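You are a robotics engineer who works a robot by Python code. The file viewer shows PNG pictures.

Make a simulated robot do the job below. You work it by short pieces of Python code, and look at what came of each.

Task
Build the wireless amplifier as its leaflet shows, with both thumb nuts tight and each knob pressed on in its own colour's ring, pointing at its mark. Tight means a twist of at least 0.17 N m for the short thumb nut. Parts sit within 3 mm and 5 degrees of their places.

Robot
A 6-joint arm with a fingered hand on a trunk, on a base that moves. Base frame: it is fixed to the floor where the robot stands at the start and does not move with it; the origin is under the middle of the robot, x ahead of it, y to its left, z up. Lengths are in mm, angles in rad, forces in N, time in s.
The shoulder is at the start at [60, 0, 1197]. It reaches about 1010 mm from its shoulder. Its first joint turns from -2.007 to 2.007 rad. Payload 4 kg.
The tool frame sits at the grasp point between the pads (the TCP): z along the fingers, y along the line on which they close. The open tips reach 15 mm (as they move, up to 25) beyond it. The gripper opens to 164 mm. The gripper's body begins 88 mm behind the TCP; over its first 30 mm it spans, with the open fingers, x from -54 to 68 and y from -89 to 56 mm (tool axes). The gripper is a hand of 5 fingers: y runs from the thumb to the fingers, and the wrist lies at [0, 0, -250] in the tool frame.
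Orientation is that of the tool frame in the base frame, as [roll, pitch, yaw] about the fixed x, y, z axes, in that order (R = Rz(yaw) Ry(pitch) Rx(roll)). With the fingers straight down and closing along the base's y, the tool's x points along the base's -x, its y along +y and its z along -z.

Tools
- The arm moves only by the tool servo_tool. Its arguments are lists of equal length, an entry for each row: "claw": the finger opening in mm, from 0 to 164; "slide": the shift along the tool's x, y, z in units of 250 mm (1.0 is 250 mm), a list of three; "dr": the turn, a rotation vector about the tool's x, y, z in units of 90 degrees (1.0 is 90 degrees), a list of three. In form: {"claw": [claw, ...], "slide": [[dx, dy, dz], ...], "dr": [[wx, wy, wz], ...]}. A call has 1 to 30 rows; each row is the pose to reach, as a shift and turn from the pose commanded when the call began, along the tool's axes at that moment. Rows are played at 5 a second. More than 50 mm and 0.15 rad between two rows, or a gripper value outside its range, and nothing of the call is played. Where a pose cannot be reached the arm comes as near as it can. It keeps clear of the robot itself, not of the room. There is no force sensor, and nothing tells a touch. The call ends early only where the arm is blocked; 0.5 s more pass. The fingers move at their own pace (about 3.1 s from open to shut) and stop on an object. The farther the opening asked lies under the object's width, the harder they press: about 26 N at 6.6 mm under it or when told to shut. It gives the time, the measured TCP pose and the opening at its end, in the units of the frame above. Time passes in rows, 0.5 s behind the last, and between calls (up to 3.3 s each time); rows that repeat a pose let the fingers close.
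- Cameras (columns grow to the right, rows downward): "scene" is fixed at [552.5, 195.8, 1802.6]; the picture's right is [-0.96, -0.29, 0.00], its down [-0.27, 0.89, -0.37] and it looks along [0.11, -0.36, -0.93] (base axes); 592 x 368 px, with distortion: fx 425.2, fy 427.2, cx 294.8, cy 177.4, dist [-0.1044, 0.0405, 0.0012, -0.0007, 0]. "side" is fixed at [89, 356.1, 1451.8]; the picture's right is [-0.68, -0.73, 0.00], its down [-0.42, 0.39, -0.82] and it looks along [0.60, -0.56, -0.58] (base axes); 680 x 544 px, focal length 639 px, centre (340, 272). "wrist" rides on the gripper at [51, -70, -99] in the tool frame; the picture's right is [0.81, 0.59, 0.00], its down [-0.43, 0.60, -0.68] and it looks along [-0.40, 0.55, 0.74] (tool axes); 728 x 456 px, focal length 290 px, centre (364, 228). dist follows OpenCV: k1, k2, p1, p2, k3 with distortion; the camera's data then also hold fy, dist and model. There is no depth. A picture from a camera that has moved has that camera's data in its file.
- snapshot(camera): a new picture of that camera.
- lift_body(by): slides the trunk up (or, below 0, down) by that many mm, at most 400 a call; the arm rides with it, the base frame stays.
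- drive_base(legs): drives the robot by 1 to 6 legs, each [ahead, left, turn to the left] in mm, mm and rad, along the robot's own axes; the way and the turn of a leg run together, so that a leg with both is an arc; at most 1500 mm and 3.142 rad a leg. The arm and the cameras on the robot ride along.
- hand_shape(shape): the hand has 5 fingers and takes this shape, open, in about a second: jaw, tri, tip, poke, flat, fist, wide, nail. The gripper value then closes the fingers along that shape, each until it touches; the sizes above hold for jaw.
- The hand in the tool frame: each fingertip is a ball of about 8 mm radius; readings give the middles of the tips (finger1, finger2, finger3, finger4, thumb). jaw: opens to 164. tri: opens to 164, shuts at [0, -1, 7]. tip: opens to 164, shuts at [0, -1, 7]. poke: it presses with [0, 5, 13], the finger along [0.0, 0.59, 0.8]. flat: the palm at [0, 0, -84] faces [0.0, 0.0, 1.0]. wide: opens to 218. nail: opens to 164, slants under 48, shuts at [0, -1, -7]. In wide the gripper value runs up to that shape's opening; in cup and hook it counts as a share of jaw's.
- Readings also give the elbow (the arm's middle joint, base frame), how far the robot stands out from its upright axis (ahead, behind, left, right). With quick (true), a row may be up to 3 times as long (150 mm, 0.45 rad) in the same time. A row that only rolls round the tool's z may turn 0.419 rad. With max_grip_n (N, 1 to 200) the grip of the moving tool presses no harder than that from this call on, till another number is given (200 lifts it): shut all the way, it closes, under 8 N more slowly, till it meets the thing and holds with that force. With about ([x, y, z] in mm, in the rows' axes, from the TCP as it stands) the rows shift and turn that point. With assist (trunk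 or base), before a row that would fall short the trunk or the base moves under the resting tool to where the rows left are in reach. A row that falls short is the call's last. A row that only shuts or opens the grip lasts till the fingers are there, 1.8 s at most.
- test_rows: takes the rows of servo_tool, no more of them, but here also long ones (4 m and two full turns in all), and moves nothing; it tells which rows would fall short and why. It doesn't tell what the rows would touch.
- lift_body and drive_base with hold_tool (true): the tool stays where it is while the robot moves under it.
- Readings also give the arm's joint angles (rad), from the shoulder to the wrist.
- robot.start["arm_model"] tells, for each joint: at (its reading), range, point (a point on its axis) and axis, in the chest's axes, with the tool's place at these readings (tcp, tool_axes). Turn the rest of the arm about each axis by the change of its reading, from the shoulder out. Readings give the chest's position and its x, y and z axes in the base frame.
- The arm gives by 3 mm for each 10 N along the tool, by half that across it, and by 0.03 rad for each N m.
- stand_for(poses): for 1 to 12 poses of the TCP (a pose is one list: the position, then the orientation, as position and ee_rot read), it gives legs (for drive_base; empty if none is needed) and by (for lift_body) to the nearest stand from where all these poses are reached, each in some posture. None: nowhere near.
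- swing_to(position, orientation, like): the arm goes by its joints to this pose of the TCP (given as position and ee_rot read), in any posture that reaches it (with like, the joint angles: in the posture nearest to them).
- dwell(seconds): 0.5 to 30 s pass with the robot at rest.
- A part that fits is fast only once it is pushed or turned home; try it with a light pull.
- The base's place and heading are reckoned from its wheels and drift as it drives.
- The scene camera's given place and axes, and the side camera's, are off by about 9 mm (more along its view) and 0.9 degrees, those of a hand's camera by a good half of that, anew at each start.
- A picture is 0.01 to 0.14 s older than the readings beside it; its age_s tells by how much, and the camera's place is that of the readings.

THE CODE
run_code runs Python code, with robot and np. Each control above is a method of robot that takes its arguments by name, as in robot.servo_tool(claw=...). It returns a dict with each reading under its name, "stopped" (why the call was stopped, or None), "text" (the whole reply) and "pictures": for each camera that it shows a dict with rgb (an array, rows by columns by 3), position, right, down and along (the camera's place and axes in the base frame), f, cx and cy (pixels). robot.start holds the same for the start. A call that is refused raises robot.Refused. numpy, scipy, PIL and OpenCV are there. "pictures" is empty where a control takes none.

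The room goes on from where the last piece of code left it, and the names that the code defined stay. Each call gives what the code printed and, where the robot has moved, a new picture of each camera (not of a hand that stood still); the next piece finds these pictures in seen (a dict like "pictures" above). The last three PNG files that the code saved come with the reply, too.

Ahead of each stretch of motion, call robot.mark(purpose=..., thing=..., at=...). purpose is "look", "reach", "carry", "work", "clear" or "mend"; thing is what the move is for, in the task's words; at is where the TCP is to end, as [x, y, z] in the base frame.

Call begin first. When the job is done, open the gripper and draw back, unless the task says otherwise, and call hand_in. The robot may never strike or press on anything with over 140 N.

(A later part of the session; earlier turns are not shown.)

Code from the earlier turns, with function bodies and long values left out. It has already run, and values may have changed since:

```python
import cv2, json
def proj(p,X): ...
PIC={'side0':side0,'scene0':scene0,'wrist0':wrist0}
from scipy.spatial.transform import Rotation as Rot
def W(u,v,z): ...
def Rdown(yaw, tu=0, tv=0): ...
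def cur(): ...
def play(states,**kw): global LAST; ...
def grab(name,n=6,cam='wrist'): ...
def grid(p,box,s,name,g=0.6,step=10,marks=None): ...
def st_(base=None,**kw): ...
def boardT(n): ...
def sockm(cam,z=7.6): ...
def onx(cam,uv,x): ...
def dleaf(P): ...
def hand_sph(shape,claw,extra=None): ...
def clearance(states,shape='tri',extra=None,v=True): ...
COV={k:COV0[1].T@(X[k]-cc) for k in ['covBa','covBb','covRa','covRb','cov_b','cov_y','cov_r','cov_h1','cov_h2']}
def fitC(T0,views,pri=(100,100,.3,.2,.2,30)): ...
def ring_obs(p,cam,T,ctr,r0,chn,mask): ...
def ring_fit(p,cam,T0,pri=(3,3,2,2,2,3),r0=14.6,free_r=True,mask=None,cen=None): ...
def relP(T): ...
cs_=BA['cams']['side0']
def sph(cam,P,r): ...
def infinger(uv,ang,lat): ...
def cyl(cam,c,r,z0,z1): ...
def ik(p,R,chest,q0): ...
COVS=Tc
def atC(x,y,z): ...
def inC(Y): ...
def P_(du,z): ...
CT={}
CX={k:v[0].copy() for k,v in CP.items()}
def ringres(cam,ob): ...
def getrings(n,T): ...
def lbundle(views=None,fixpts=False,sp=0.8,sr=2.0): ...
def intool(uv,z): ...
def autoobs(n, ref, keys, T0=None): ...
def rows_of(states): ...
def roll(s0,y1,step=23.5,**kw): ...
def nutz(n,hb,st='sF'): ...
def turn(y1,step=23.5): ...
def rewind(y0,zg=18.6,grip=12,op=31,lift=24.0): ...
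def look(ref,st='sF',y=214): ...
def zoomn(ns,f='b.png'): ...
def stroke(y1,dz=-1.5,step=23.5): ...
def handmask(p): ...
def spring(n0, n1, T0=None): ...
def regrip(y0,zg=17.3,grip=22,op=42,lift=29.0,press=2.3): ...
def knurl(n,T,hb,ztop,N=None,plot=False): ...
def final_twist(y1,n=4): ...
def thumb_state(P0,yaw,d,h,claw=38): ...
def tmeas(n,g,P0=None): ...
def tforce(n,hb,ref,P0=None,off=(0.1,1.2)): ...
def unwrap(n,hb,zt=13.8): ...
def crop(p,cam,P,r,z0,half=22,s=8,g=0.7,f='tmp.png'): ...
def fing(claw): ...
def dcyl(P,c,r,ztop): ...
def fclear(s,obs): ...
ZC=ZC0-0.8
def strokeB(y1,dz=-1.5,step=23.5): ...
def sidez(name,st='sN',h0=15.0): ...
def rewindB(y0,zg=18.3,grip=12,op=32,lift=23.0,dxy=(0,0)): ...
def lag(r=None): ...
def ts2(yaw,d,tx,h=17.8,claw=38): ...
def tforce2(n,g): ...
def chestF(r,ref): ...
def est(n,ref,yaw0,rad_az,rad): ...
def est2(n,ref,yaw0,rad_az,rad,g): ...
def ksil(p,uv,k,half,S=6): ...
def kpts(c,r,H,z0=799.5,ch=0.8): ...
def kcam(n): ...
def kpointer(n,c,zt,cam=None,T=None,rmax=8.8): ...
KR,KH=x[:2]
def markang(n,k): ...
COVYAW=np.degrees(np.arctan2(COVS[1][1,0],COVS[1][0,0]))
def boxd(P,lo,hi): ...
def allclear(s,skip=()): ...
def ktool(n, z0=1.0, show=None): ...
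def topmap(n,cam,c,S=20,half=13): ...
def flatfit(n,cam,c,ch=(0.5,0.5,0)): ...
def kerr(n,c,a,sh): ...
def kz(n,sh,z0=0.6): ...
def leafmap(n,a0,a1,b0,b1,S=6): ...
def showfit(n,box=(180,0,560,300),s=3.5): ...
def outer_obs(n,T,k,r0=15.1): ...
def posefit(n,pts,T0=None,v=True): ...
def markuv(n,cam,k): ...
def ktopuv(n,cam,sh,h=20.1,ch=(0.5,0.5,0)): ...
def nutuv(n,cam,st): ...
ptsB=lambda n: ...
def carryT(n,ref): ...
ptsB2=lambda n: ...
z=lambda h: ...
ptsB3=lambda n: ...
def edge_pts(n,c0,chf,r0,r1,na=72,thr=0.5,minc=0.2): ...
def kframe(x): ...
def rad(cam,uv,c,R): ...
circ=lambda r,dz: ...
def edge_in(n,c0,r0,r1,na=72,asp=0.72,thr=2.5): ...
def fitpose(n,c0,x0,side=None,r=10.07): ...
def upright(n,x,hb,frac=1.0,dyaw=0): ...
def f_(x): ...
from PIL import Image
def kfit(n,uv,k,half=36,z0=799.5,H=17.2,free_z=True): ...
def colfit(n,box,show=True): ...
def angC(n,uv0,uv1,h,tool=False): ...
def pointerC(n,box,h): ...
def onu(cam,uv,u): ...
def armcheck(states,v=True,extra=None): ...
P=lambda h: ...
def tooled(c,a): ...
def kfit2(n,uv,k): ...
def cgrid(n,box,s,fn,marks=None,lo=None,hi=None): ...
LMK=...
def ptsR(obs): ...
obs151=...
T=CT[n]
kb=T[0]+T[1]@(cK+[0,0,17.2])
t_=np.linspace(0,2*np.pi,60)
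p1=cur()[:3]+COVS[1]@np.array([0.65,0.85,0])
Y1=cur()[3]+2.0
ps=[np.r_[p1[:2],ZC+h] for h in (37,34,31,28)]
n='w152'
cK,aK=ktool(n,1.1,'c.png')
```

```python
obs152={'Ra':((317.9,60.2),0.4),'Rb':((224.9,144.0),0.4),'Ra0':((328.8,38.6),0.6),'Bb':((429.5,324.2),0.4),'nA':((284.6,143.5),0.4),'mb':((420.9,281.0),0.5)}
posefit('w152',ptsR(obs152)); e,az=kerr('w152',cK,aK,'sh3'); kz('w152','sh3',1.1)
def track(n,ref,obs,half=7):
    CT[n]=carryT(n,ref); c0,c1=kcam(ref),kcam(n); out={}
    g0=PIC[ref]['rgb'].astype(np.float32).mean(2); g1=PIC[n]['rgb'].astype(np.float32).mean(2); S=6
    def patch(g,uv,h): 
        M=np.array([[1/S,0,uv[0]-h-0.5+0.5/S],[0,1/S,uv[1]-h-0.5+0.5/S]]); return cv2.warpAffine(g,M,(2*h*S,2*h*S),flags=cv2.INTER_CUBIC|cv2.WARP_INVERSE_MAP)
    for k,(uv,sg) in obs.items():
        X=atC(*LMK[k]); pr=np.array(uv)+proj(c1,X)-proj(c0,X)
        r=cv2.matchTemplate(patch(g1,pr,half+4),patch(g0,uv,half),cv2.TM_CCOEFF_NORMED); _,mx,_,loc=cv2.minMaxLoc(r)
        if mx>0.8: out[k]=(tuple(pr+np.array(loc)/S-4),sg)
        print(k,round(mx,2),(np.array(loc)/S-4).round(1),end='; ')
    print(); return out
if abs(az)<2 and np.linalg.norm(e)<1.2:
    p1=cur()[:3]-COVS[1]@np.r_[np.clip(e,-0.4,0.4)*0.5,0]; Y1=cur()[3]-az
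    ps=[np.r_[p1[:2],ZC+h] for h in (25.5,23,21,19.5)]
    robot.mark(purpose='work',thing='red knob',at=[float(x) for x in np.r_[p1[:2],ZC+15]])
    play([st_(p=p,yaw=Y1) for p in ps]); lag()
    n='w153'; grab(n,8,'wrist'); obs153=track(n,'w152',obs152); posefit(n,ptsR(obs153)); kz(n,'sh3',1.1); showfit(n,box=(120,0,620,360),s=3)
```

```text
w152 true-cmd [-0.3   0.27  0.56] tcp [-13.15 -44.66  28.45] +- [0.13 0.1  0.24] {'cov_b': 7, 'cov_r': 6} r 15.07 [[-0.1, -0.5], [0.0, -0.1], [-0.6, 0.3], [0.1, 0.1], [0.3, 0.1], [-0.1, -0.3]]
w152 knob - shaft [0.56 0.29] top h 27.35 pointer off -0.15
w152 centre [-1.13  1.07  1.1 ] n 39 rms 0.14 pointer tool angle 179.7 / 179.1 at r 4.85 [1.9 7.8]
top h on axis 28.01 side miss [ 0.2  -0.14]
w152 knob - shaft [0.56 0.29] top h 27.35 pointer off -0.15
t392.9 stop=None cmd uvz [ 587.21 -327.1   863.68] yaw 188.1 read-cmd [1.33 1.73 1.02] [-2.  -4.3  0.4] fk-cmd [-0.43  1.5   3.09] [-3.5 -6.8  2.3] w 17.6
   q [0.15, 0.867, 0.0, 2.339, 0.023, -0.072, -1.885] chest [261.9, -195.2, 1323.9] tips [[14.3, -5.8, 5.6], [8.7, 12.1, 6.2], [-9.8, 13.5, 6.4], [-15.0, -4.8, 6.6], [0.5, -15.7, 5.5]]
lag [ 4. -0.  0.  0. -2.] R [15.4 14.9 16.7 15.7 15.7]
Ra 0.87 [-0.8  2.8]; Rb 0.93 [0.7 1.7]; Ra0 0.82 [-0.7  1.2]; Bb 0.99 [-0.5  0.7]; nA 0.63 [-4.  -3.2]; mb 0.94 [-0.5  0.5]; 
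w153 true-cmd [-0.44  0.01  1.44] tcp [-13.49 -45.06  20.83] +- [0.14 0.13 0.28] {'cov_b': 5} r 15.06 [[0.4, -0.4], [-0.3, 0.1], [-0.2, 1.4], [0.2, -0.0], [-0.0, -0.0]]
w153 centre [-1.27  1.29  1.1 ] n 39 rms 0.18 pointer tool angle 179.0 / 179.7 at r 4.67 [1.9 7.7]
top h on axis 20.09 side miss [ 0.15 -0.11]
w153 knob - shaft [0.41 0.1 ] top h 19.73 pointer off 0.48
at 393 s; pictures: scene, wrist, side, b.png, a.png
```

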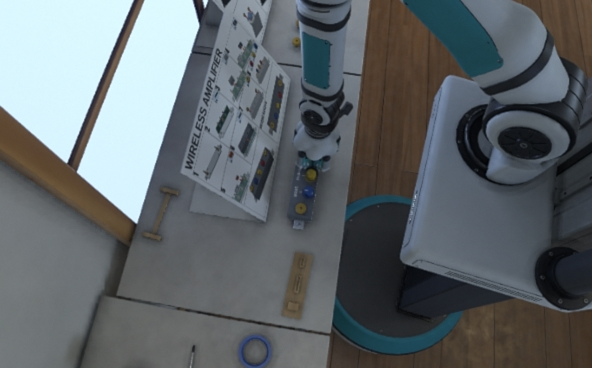

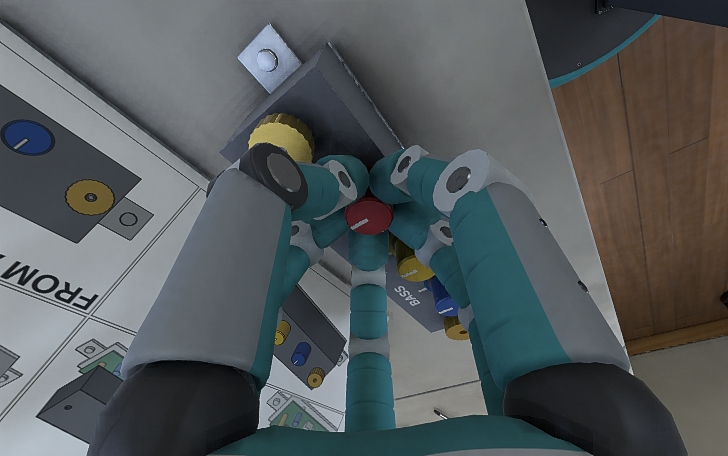

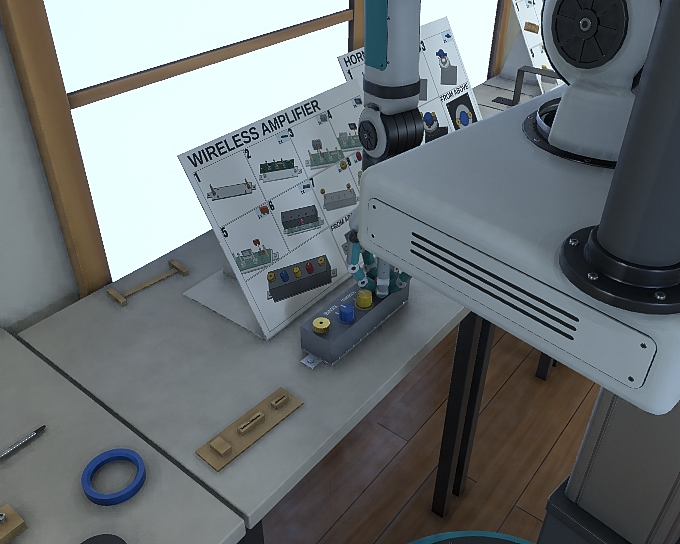

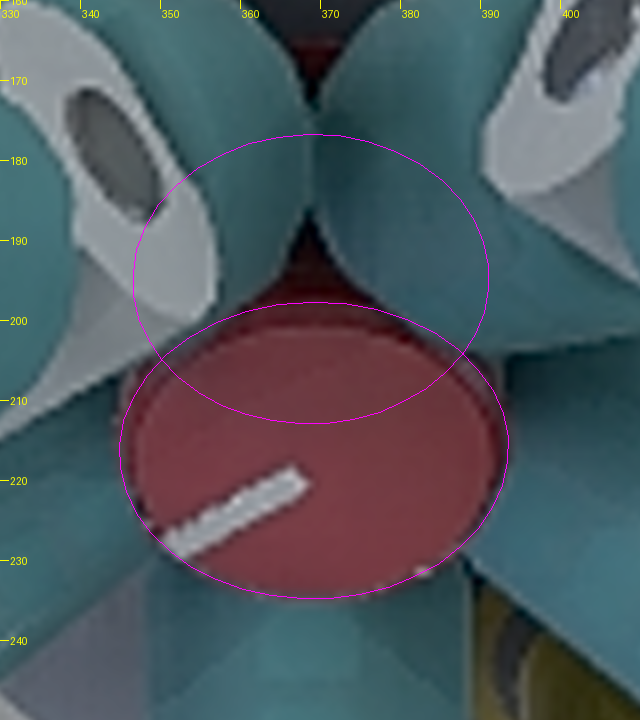

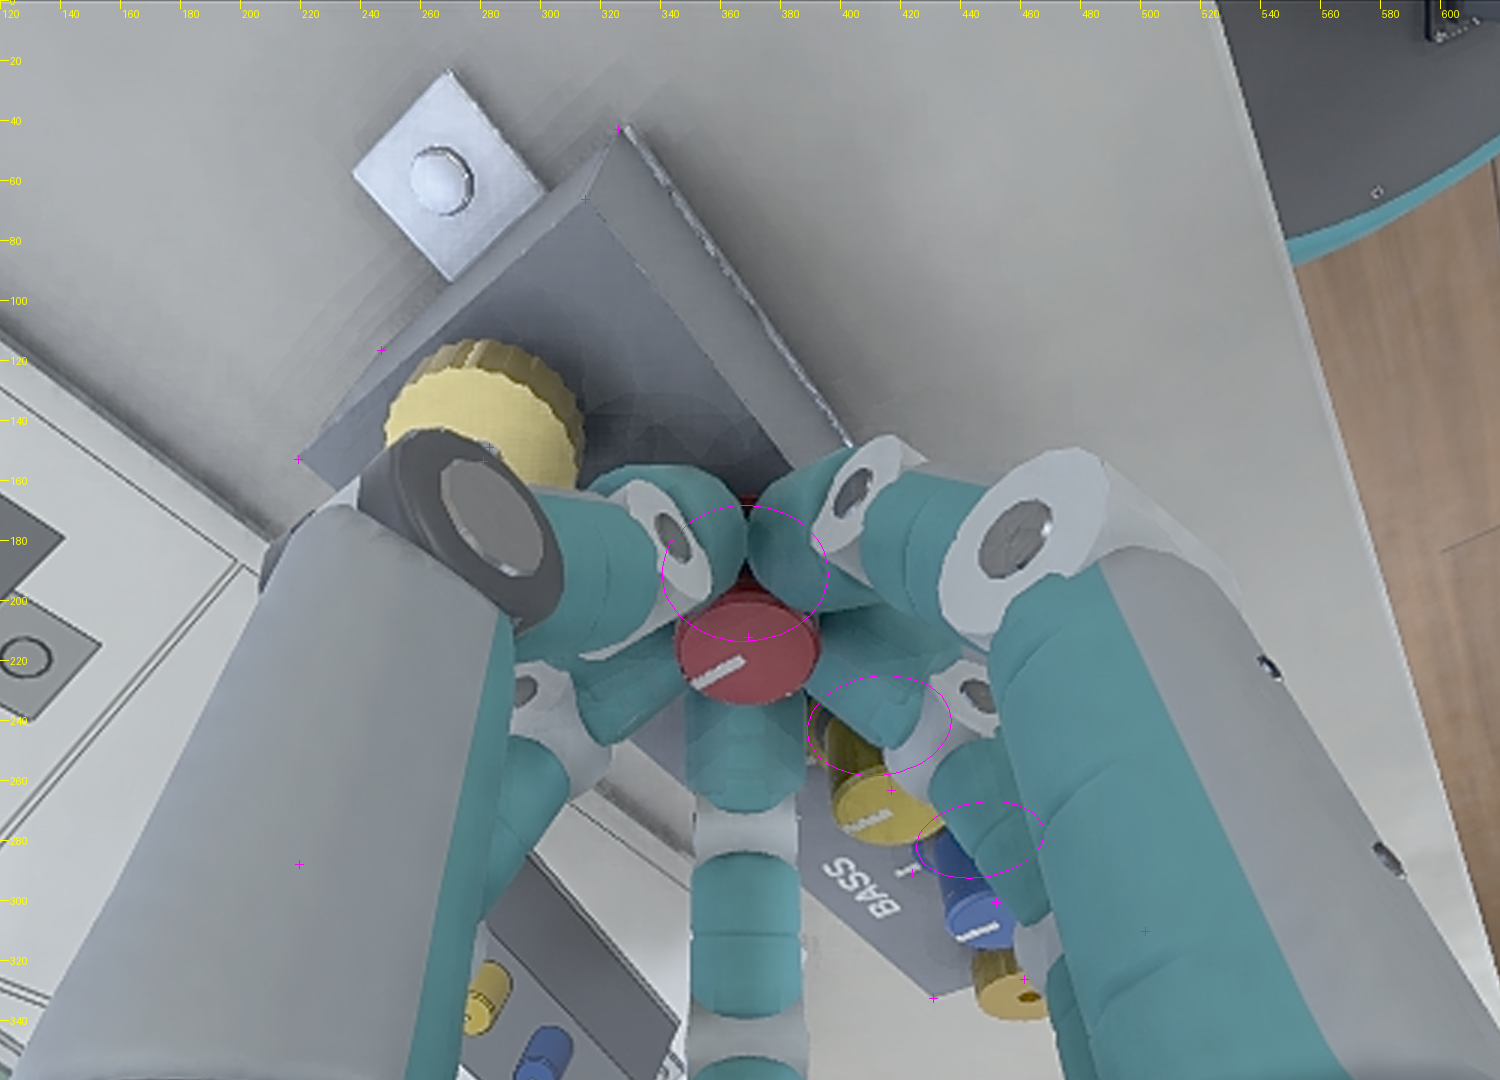

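```python
p1=cur()[:3]; Y1=cur()[3]-0.5
play([st_(p=np.r_[p1[:2],ZC+h],yaw=Y1) for h in (18.5,17.5)]); lag()
n='w154'; grab(n,8,'wrist'); obs154=track(n,'w153',obs153); posefit(n,ptsR(obs154)); kz(n,'sh3',0.8)
```

```text
t393.5 stop=None cmd uvz [ 587.21 -327.1   861.68] yaw 187.6 read-cmd [1.33 1.73 2.62] [ 4.8 -1.4  1.1] fk-cmd [-1.35  1.48  4.11] [ 3.2 -2.   0.8] w 18.4
   q [0.155, 0.871, 0.0, 2.335, -0.063, -0.066, -1.794] chest [261.6, -195.4, 1324.0] tips [[14.3, -5.8, 5.6], [8.7, 12.1, 6.2], [-9.8, 13.5, 6.4], [-15.0, -4.8, 6.6], [0.5, -15.7, 5.5]]
lag [ 4. -0.  0.  0. -2.] R [15.4 14.9 16.7 15.7 15.7]
Ra 0.9 [ 0.2 -1.5]; Rb 0.95 [ 0.8 -2. ]; Ra0 0.82 [ 1.  -2.2]; Bb 0.99 [ 0.2 -1. ]; mb 0.93 [ 0.2 -1. ]; 
w154 true-cmd [-0.64 -0.16  3.17] tcp [-13.69 -45.23  20.55] +- [0.17 0.18 0.3 ] {'cov_b': 5} r 15.06 [[0.9, -0.7], [-0.5, 0.4], [-0.6, 2.1], [0.3, -0.0], [0.1, -0.2]]
w154 centre [-1.38  1.41  0.8 ] n 39 rms 0.12 pointer tool angle 179.4 / 178.8 at r 4.77 [2.  7.9]
top h on axis 20.00 side miss [ 0.13 -0.09]
w154 knob - shaft [0.3  0.11] top h 19.76 pointer off -0.43
at 394 s; pictures: scene, wrist, side, b.png
```

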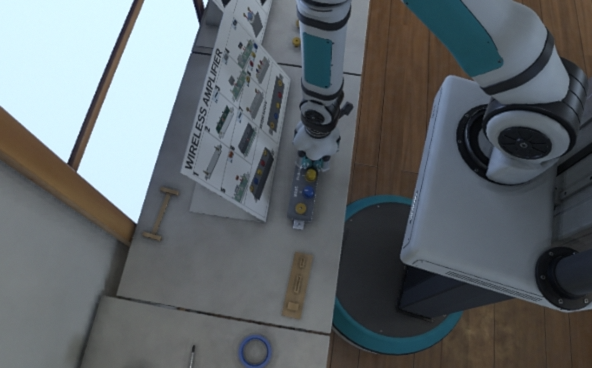

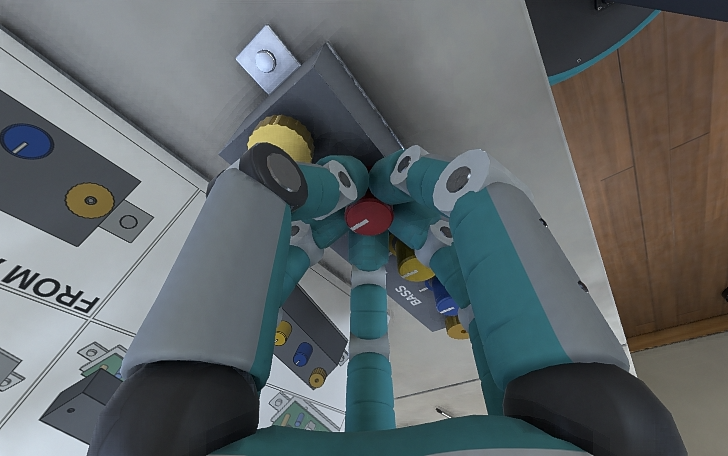

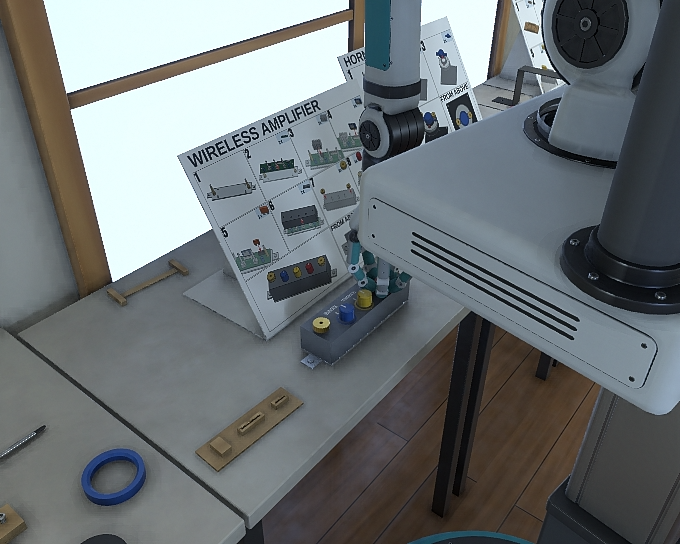

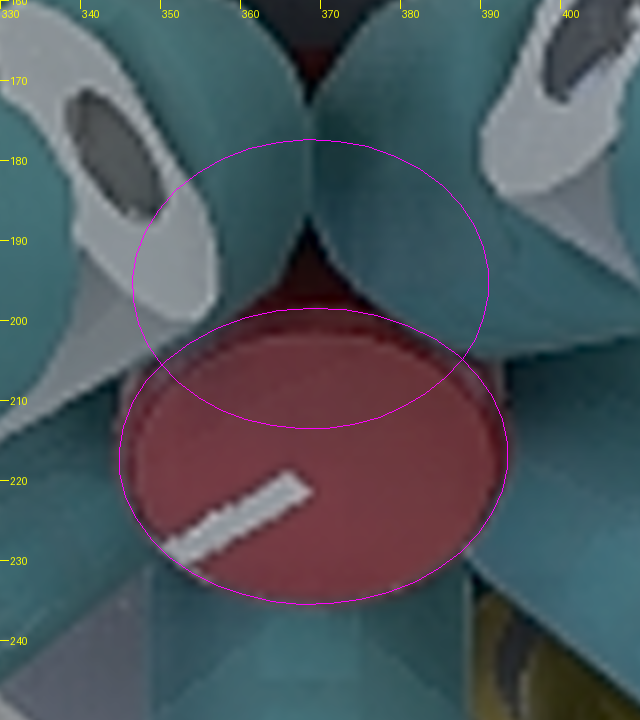

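```python
p1=cur()[:3]; Y1=cur()[3]
play([st_(p=np.r_[p1[:2],ZC+h],yaw=Y1) for h in (16.5,15.5,14.8)]); lag()
n='w155'; grab(n,8,'wrist'); obs155=track(n,'w153',obs153); posefit(n,ptsR(obs155)); kz(n,'sh3',0.2)
```

```text
t394.3 stop=None cmd uvz [ 587.21 -327.1   858.98] yaw 187.6 read-cmd [0.   1.61 5.92] [ 4.2 -4.5 -1.9] fk-cmd [-0.78  2.01  4.73] [ 3.7 -3.3  0.8] w 18.2
   q [0.155, 0.873, 0.0, 2.334, -0.072, -0.068, -1.785] chest [261.7, -194.9, 1322.4] tips [[13.0, -5.1, 5.6], [8.7, 12.1, 6.2], [-9.8, 13.5, 6.4], [-15.0, -4.8, 6.6], [0.5, -15.7, 5.5]]
lag [ 3. -0.  0.  0. -2.] R [14.  14.9 16.7 15.7 15.7]
Ra 0.91 [ 1.  -3.2]; Rb 0.94 [ 1.  -3.2]; Ra0 0.81 [ 1.  -2.5]; Bb 0.99 [ 0. -2.]; mb 0.97 [ 0.  -2.2]; 
w155 true-cmd [-0.45 -0.05  5.25] tcp [-13.5  -45.11  19.93] +- [0.15 0.14 0.28] {'cov_b': 5} r 15.06 [[0.3, -0.4], [-0.3, 0.2], [-0.4, 1.4], [0.2, 0.0], [0.0, -0.1]]
w155 centre [-1.31  1.32  0.2 ] n 39 rms 0.11 pointer tool angle 179.8 / 178.6 at r 4.72 [1.9 8. ]
top h on axis 20.09 side miss [ 0.19 -0.14]
w155 knob - shaft [0.43 0.14] top h 19.75 pointer off -0.92
at 394 s; pictures: scene, wrist, side, b.png
```

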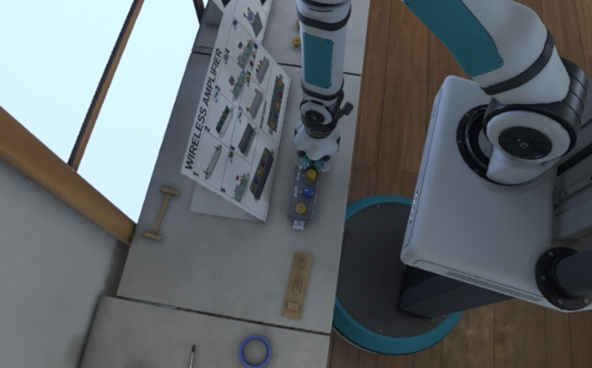

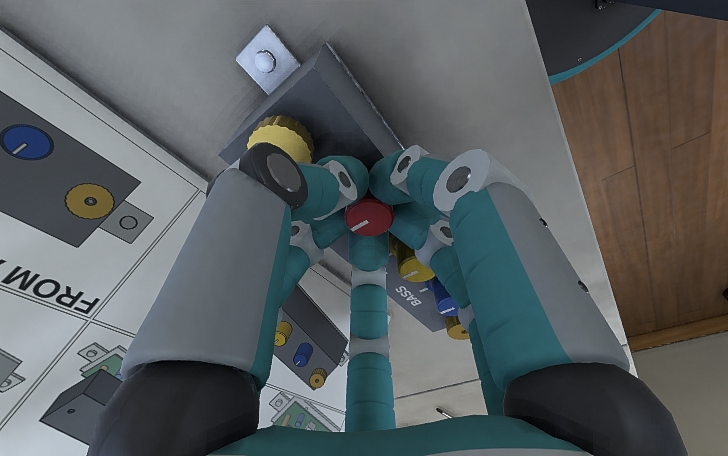

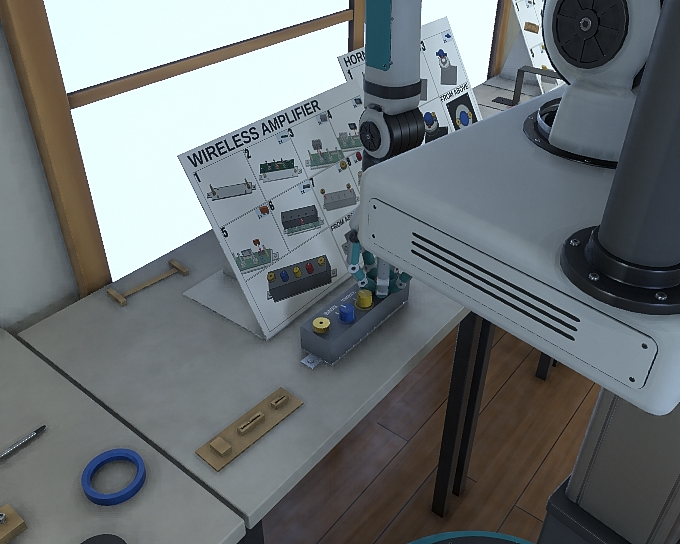

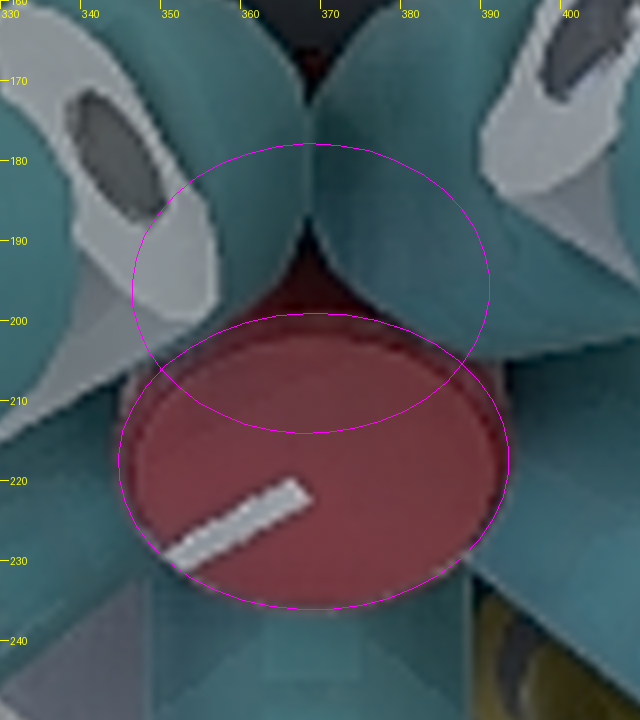

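```python
robot.mark(purpose='work',thing='red knob',at=[float(x) for x in np.r_[p1[:2],ZC+22.3]])
play([st_(p=np.r_[p1[:2],ZC+h]) for h in (17,19.5,21.2,22.3)]); lag()
n='w156'; grab(n,8,'wrist'); grab('s156',6,'side'); obs156=track(n,'w153',obs153); posefit(n,ptsR(obs156)); kz(n,'sh3',1.0)
def ptrh(n,sh):
    # height of a seated knob from its white pointer
    cam=kcam(n); X=atC(CX[sh][0]+5.2,CX[sh][1]+(0.25 if sh=='sh1' else 0),20.1); uv0=proj(cam,X); x0,y0=int(uv0[0]),int(uv0[1])
    t=PIC[n]['rgb'][y0-7:y0+8,x0-12:x0+13].astype(float); g=t[...,2] if sh=='sh2' else t[...,0]
    w=np.clip(g-(g.max()*0.75),0,None); nl,lab=cv2.connectedComponents((w>0).astype(np.uint8)); k=np.bincount(lab[5:10,9:16].ravel(),minlength=nl); k[0]=0; w=w*(lab==k.argmax())
    yy,xx=np.mgrid[y0-7:y0+8,x0-12:x0+13]; uv=np.array([(w*xx).sum(),(w*yy).sum()])/w.sum()+0.5
    d=proj(cam,X+[0,0,1])-uv0; nrm=proj(cam,X+COVS[1][:,0])-uv0; nrm=np.array([-nrm[1],nrm[0]]); return 20.1+((uv-uv0)@nrm)/(d@nrm)
for n_ in ('w153','w154','w155','w156'): print(n_,[round(ptrh(n_,s),2) for s in ('sh2','sh1')])
```

```text
t395.3 stop=None cmd uvz [ 587.21 -327.1   866.48] yaw 187.6 read-cmd [-0.81  0.82 -0.68] [ 3.8 -1.5  1.1] fk-cmd [-1.49  1.39  0.1 ] [ 3.9 -1.4  0.8] w 18.2
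   q [0.155, 0.864, 0.0, 2.339, -0.079, -0.063, -1.778] chest [261.9, -195.7, 1322.9] tips [[13.5, -5.2, 5.3], [8.7, 12.1, 6.2], [-9.8, 13.5, 6.4], [-15.0, -4.8, 6.6], [0.5, -15.7, 5.5]]
lag [ 3. -0.  0.  0. -2.] R [14.5 14.9 16.7 15.7 15.7]
Ra 0.89 [ 0.  -1.8]; Rb 0.95 [ 0.  -2.5]; Ra0 0.86 [ 1.3 -2.5]; Bb 0.99 [ 0.7 -0.8]; mb 0.93 [ 1.  -0.8]; 
w156 true-cmd [-0.28  0.08 -0.11] tcp [-13.33 -44.99  22.08] +- [0.19 0.2  0.29] {'cov_b': 5} r 15.06 [[0.9, -1.5], [-0.2, 0.5], [-0.9, 1.4], [0.2, 0.1], [-0.3, -0.2]]
w156 centre [-1.27  1.23  1.  ] n 40 rms 0.16 pointer tool angle 179.1 / 176.8 at r 4.65 [1.9 7.9]
top h on axis 21.56 side miss [ 0.26 -0.19]
w156 knob - shaft [0.54 0.18] top h 21.09 pointer off -0.22
w153 [np.float64(20.39), np.float64(20.67)]
w154 [np.float64(20.46), np.float64(20.82)]
w155 [np.float64(20.45), np.float64(20.71)]
w156 [np.float64(21.47), np.float64(21.34)]
at 395 s; pictures: scene, wrist, side, b.png
```

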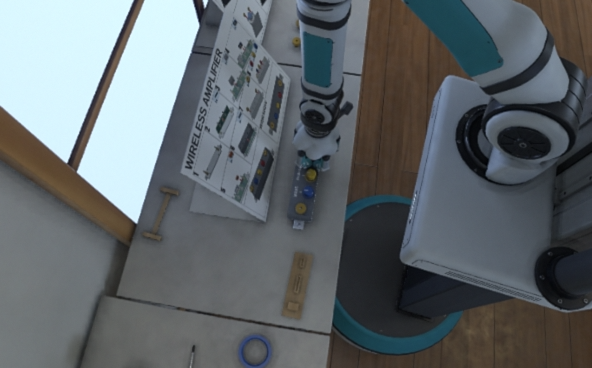

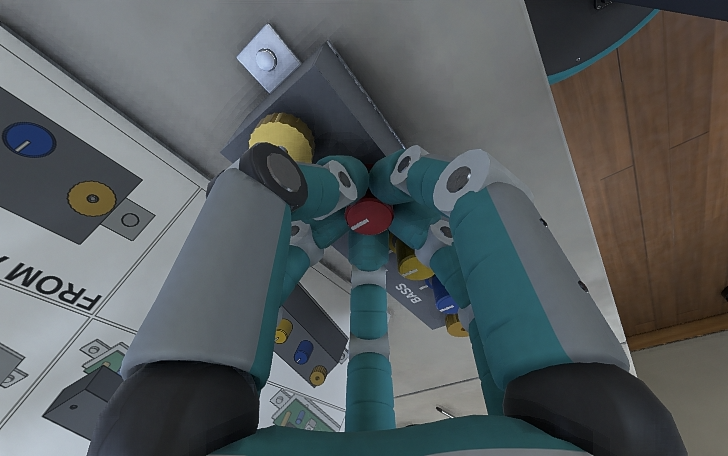

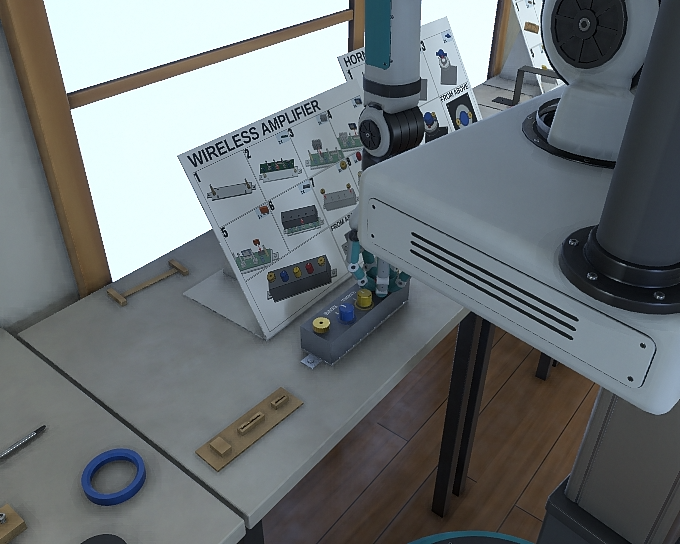

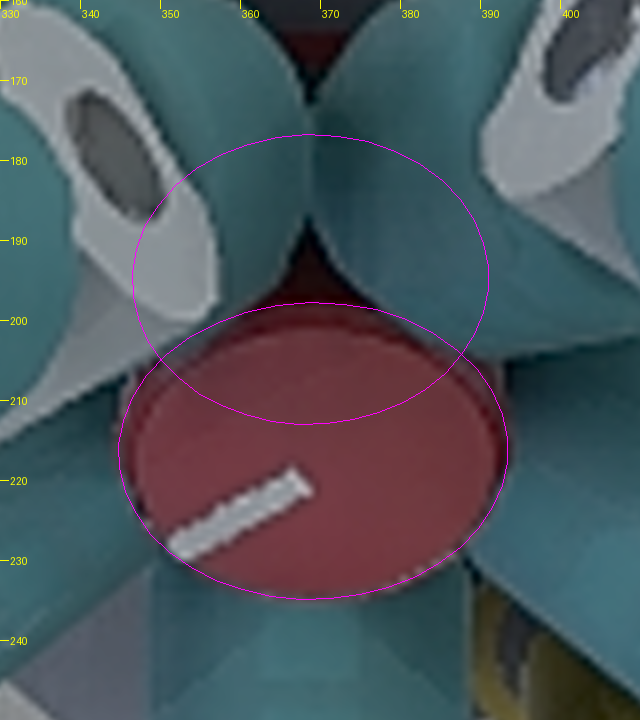

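```python
p1=cur()[:3]; P=lambda h:np.r_[p1[:2],ZC+h]
fin=W(590,-300,1000)
test=[st_(p=P(26),claw=26),st_(p=P(35),claw=29),st_(p=P(50),claw=38),st_(p=P(72)+(W(0.4,3,0)-W(0,0,0)),claw=55),st_(p=P(100)+(W(1,11,0)-W(0,0,0)),claw=75),st_(p=P(127)+(W(2,20,0)-W(0,0,0)),claw=95),st_(p=P(146)+(W(2.5,25,0)-W(0,0,0)),claw=112),st_(p=fin,claw=125)]
t=robot.test_rows(**rows_of(test))['text']; print(t[:200]); print(armcheck(test,v=False),[allclear(s,skip=('sh3',)) for s in [st_(p=P(20.3),claw=26)]+test])
if t.startswith('every'):
    robot.mark(purpose='work',thing='red knob',at=[float(x) for x in P(17.5)])
    play([st_(p=P(h)) for h in (20.3,18.5,17.5,19,20.5)])
    robot.mark(purpose='clear',thing='red knob',at=[float(x) for x in fin])
    play([st_(claw=26),st_(claw=26)]+test)
    grab('w157',8,'wrist'); grab('s157',8,'side'); grab('c157',8,'scene')
    Image.fromarray((255*(np.clip(PIC['w157']['rgb'],0,255)/255)**0.75).astype(np.uint8)).resize((1456,912),Image.LANCZOS).save('a.png')
    grid(PIC['s157'],(290,255,420,375),8,'b.png',g=0.7)
```

```text
every row is in reach
fingertips at the last pose, as now bent (base frame): [[611.0, -221.0, 994.0], [614.0, -203.0, 994.0], [633.0, -199.0, 994.0], [640.0, -217.0, 994.0], [627.0, -230.0, 994.0]]
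[188.52  82.49 340.71] [('sF', -0.6), ('sF', 3.1), ('sF', 8.3), ('sh2', 18.2), ('sh2', 36.3), ('sh2', 63.9), ('sh2', 92.6), ('leaf', 98.4), ('leaf', 97.7)]
t396.7 stop=None cmd uvz [ 587.21 -327.1   864.68] yaw 187.6 read-cmd [0.99 2.18 0.62] [ 3.8 -1.5  1.1] fk-cmd [-1.04  1.52  1.04] [ 3.9 -2.5 -0.2] w 18.1
   q [0.154, 0.867, 0.0, 2.337, -0.077, -0.065, -1.778] chest [261.8, -195.8, 1322.9] tips [[13.5, -5.2, 5.3], [8.7, 12.1, 6.2], [-9.8, 13.5, 6.4], [-15.0, -4.8, 6.6], [0.5, -15.7, 5.5]]
t399.9 stop=None cmd uvz [ 590. -300. 1000.] yaw 187.6 read-cmd [-2.45  2.03  1.7 ] [ 2.4 -5.7  1.1] fk-cmd [-1.97  1.38  1.07] [ 1.4 -5.6  1.3] w 72.4
   q [0.068, 0.387, 0.0, 2.519, 0.012, 0.23, -1.782] chest [262.5, -195.0, 1322.8] tips [[41.5, -14.2, 5.7], [25.4, 35.1, 6.4], [-26.3, 34.9, 6.3], [-40.4, -14.2, 6.9], [-0.5, -43.8, 7.6]]
at 401 s; pictures: scene, wrist, side, a.png, b.png
```

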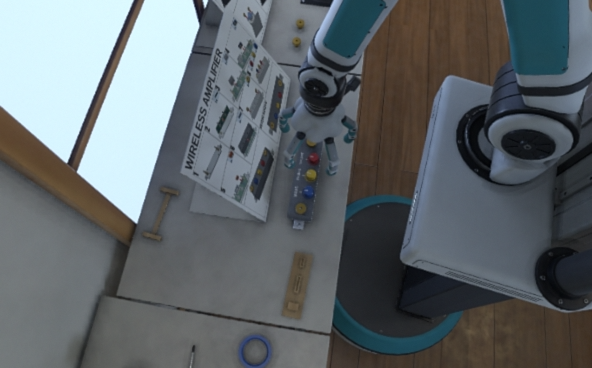

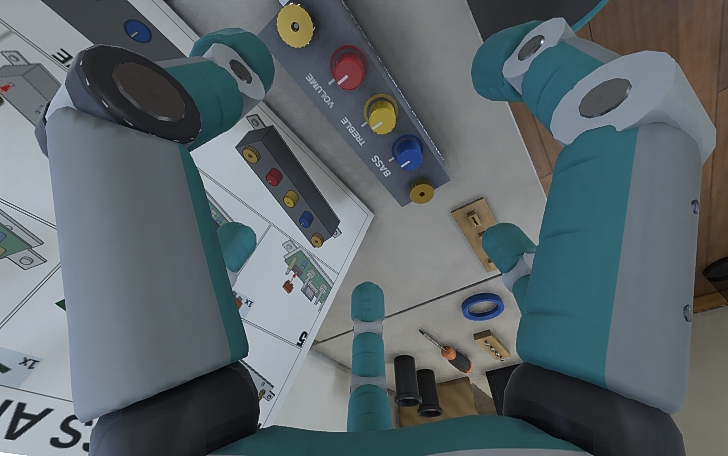

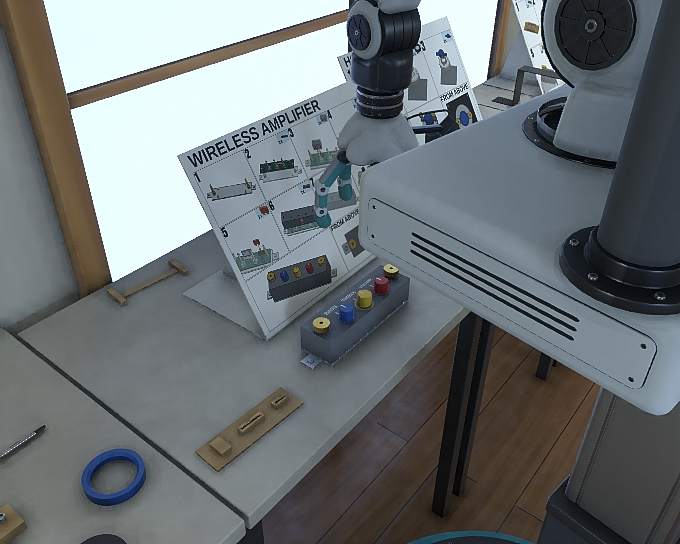

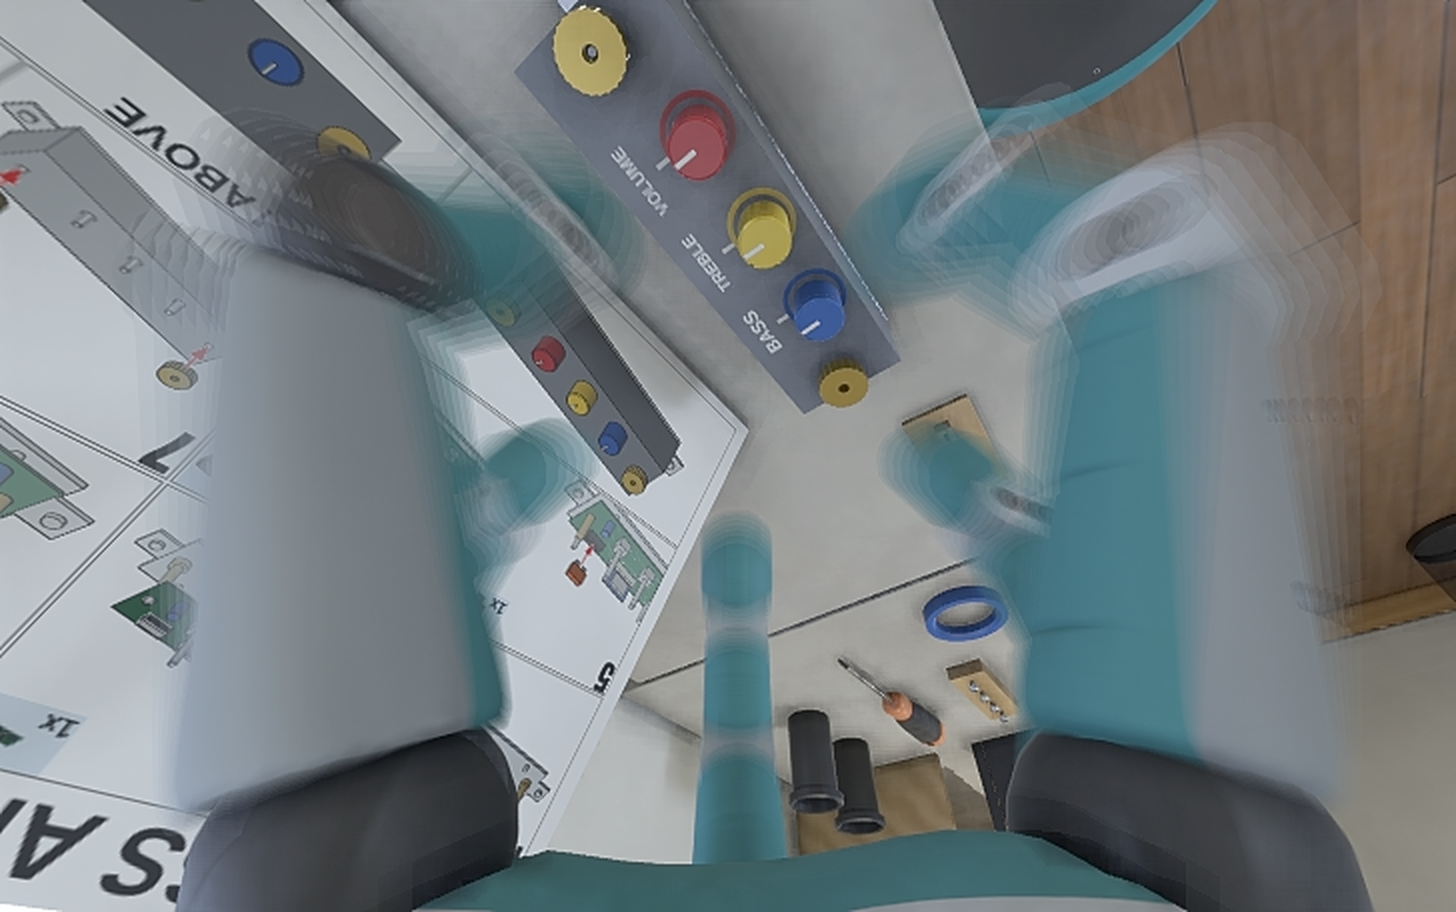

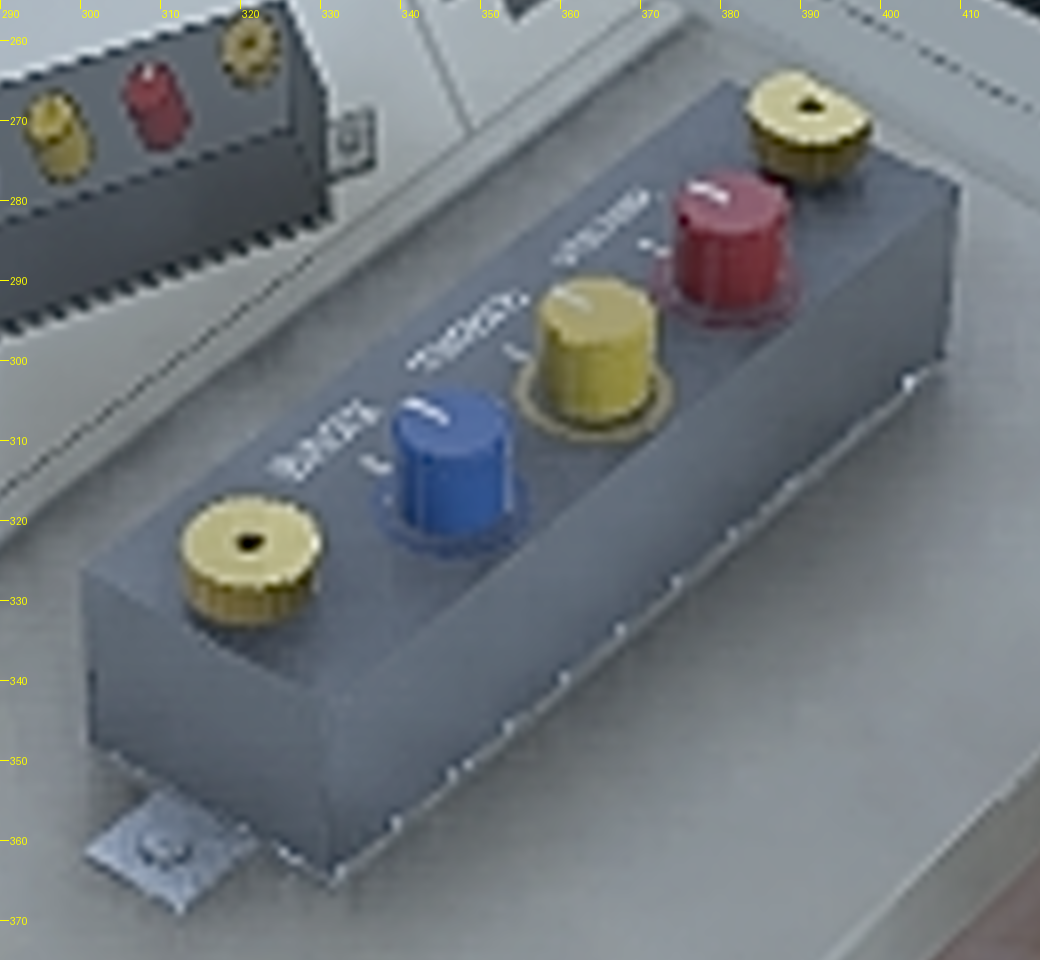

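```python
n='w158'; grab(n,10,'wrist'); SEATED=['sh1','sh2','sh3']
CT[n]=carryT(n,'w156'); cam=kcam(n)
ob={'Rb':((257.2,35.4),0.6),'Bb':((402.2,206.8),0.6)}
pf=lambda cam:[(LMK[k],np.array(uv),sg) for k,(uv,sg) in ob.items()]+[(np.r_[CX['sN'][:2],13.6],nutuv(n,cam,'sN'),0.5)]+[(COV[k]+[18,0,0],markuv(n,cam,k),0.7) for k in ('cov_b','cov_y','cov_r')]
posefit(n,pf); posefit(n,pf)
for sh in ('sh1','sh2','sh3'):
    c_=atC(*CX[sh][:2],20.1); a=kpointer(n,c_,c_[2]); print(sh,'pointer off %.1f'%(a[0]-COVYAW),'r %.1f'%a[2])
def rect(n,h,xr,yr,s):
    cam=kcam(n); X,Y=np.meshgrid(np.arange(*xr,1/s),np.arange(*yr,1/s),indexing='ij')
    Pw=COVS[0]+np.c_[X.ravel(),Y.ravel(),np.full(X.size,h)]@COVS[1].T; uv=proj(cam,Pw).reshape(*X.shape,2).astype(np.float32)-0.5
    t=cv2.remap(PIC[n]['rgb'].astype(np.float32),uv[...,0],uv[...,1],cv2.INTER_CUBIC); return (255*(np.clip(t,0,255)/255)**0.7).astype(np.uint8).copy()
t=rect(n,20.1,(-40,40),(-110,110),7)
for sh in ('sh1','sh2','sh3'):
    cx,cy=int((CX[sh][1]+110)*7),int((CX[sh][0]+40)*7); cv2.circle(t,(cx,cy),int(KR*7),(255,0,255),1); cv2.line(t,(cx,cy),(cx,cy+120),(255,0,255),1)
Image.fromarray(t[::-1,::-1]).save('a.png')
Image.fromarray(np.hstack([rect(k,13.5,(-17,16),(-104,-71),14) for k in ('w151','w152',n)])).save('b.png')
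s0=robot.start['pictures']['scene']['rgb']
Image.fromarray(np.hstack([np.clip(s0,0,255).astype(np.uint8)[:,60:420],np.clip(PIC['c157']['rgb'],0,255).astype(np.uint8)[:,60:420]])).resize((1584,810),Image.LANCZOS).save('c.png')
```

```text
w158 true-cmd [-1.66  0.15  0.76] tcp [-11.59 -17.87 156.47] +- [0.3  0.28 0.29] {'cov_b': 36, 'cov_y': 37, 'cov_r': 39} r 15.13 [[-0.5, 0.1], [0.1, 0.4], [-0.3, -0.3], [0.3, -0.4], [0.4, -0.5], [0.4, -0.3]]
w158 true-cmd [-1.69  0.15  0.67] tcp [-11.61 -17.86 156.38] +- [0.3  0.28 0.29] {'cov_b': 36, 'cov_y': 37, 'cov_r': 39} r 15.12 [[-0.5, 0.2], [0.1, 0.5], [-0.3, -0.2], [0.3, -0.4], [0.4, -0.5], [0.4, -0.3]]
sh1 pointer off 1.0 r 5.2
sh2 pointer off -1.6 r 5.1
sh3 pointer off 0.4 r 5.1
at 401 s; pictures: a.png, b.png, c.png
```

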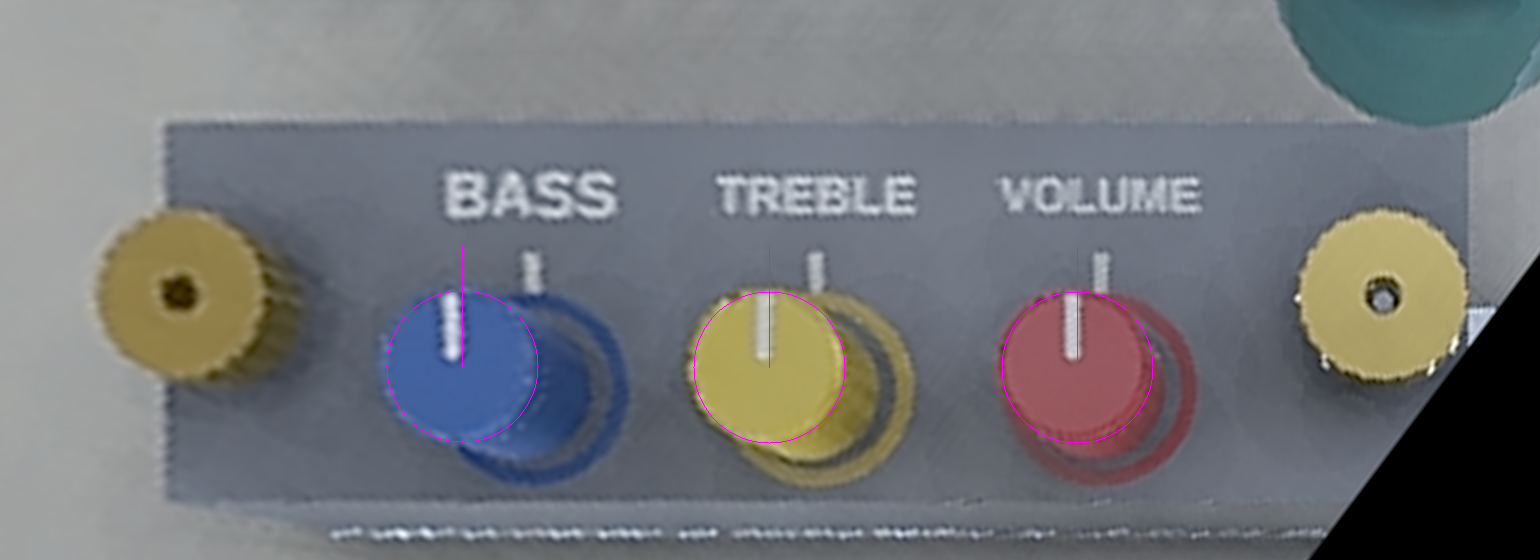

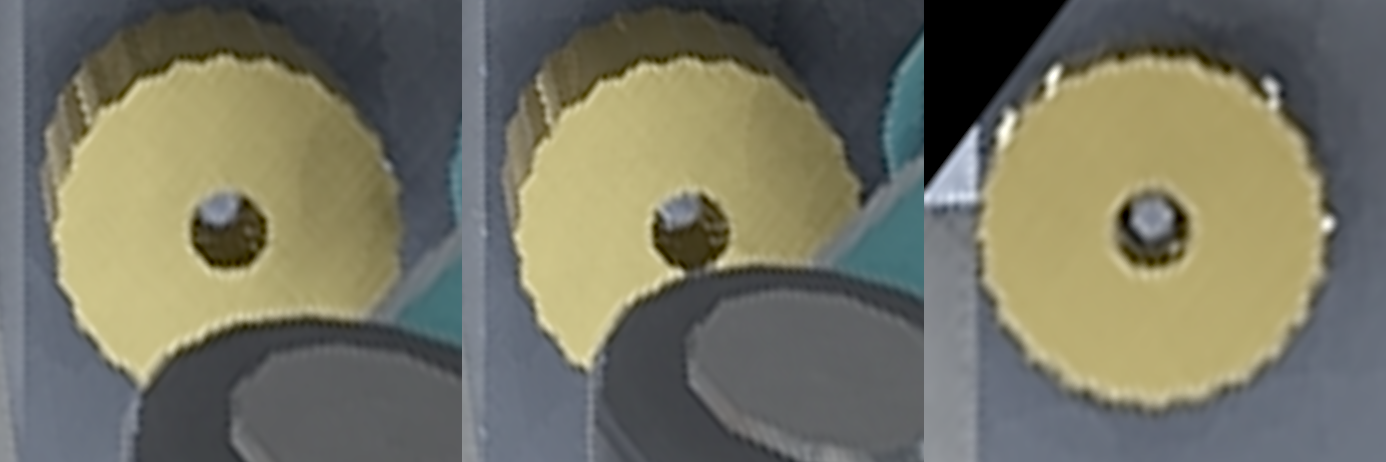

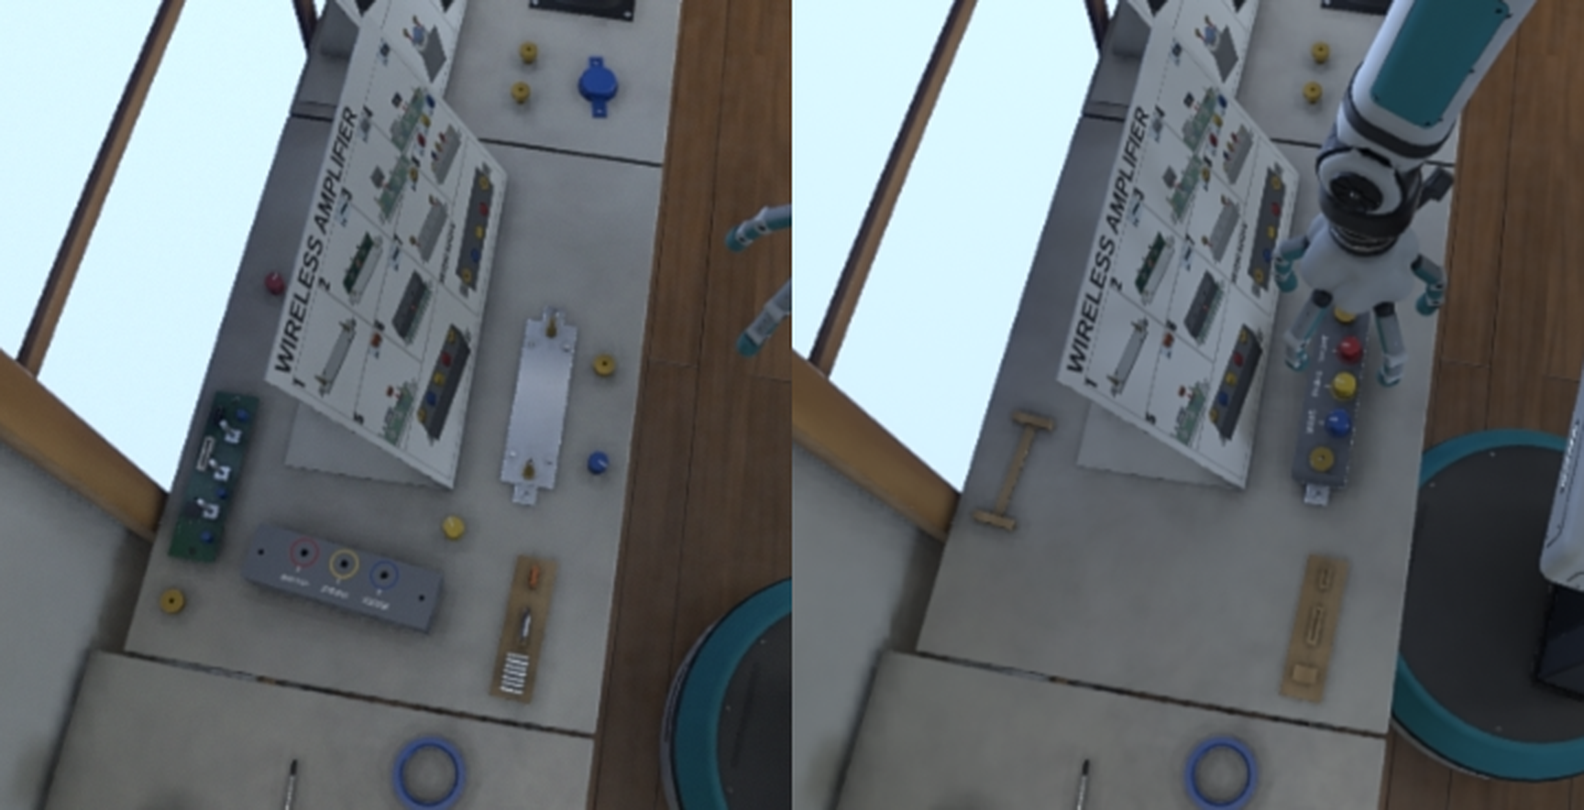

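Request:
hand_in()

```text
Handed in.
```

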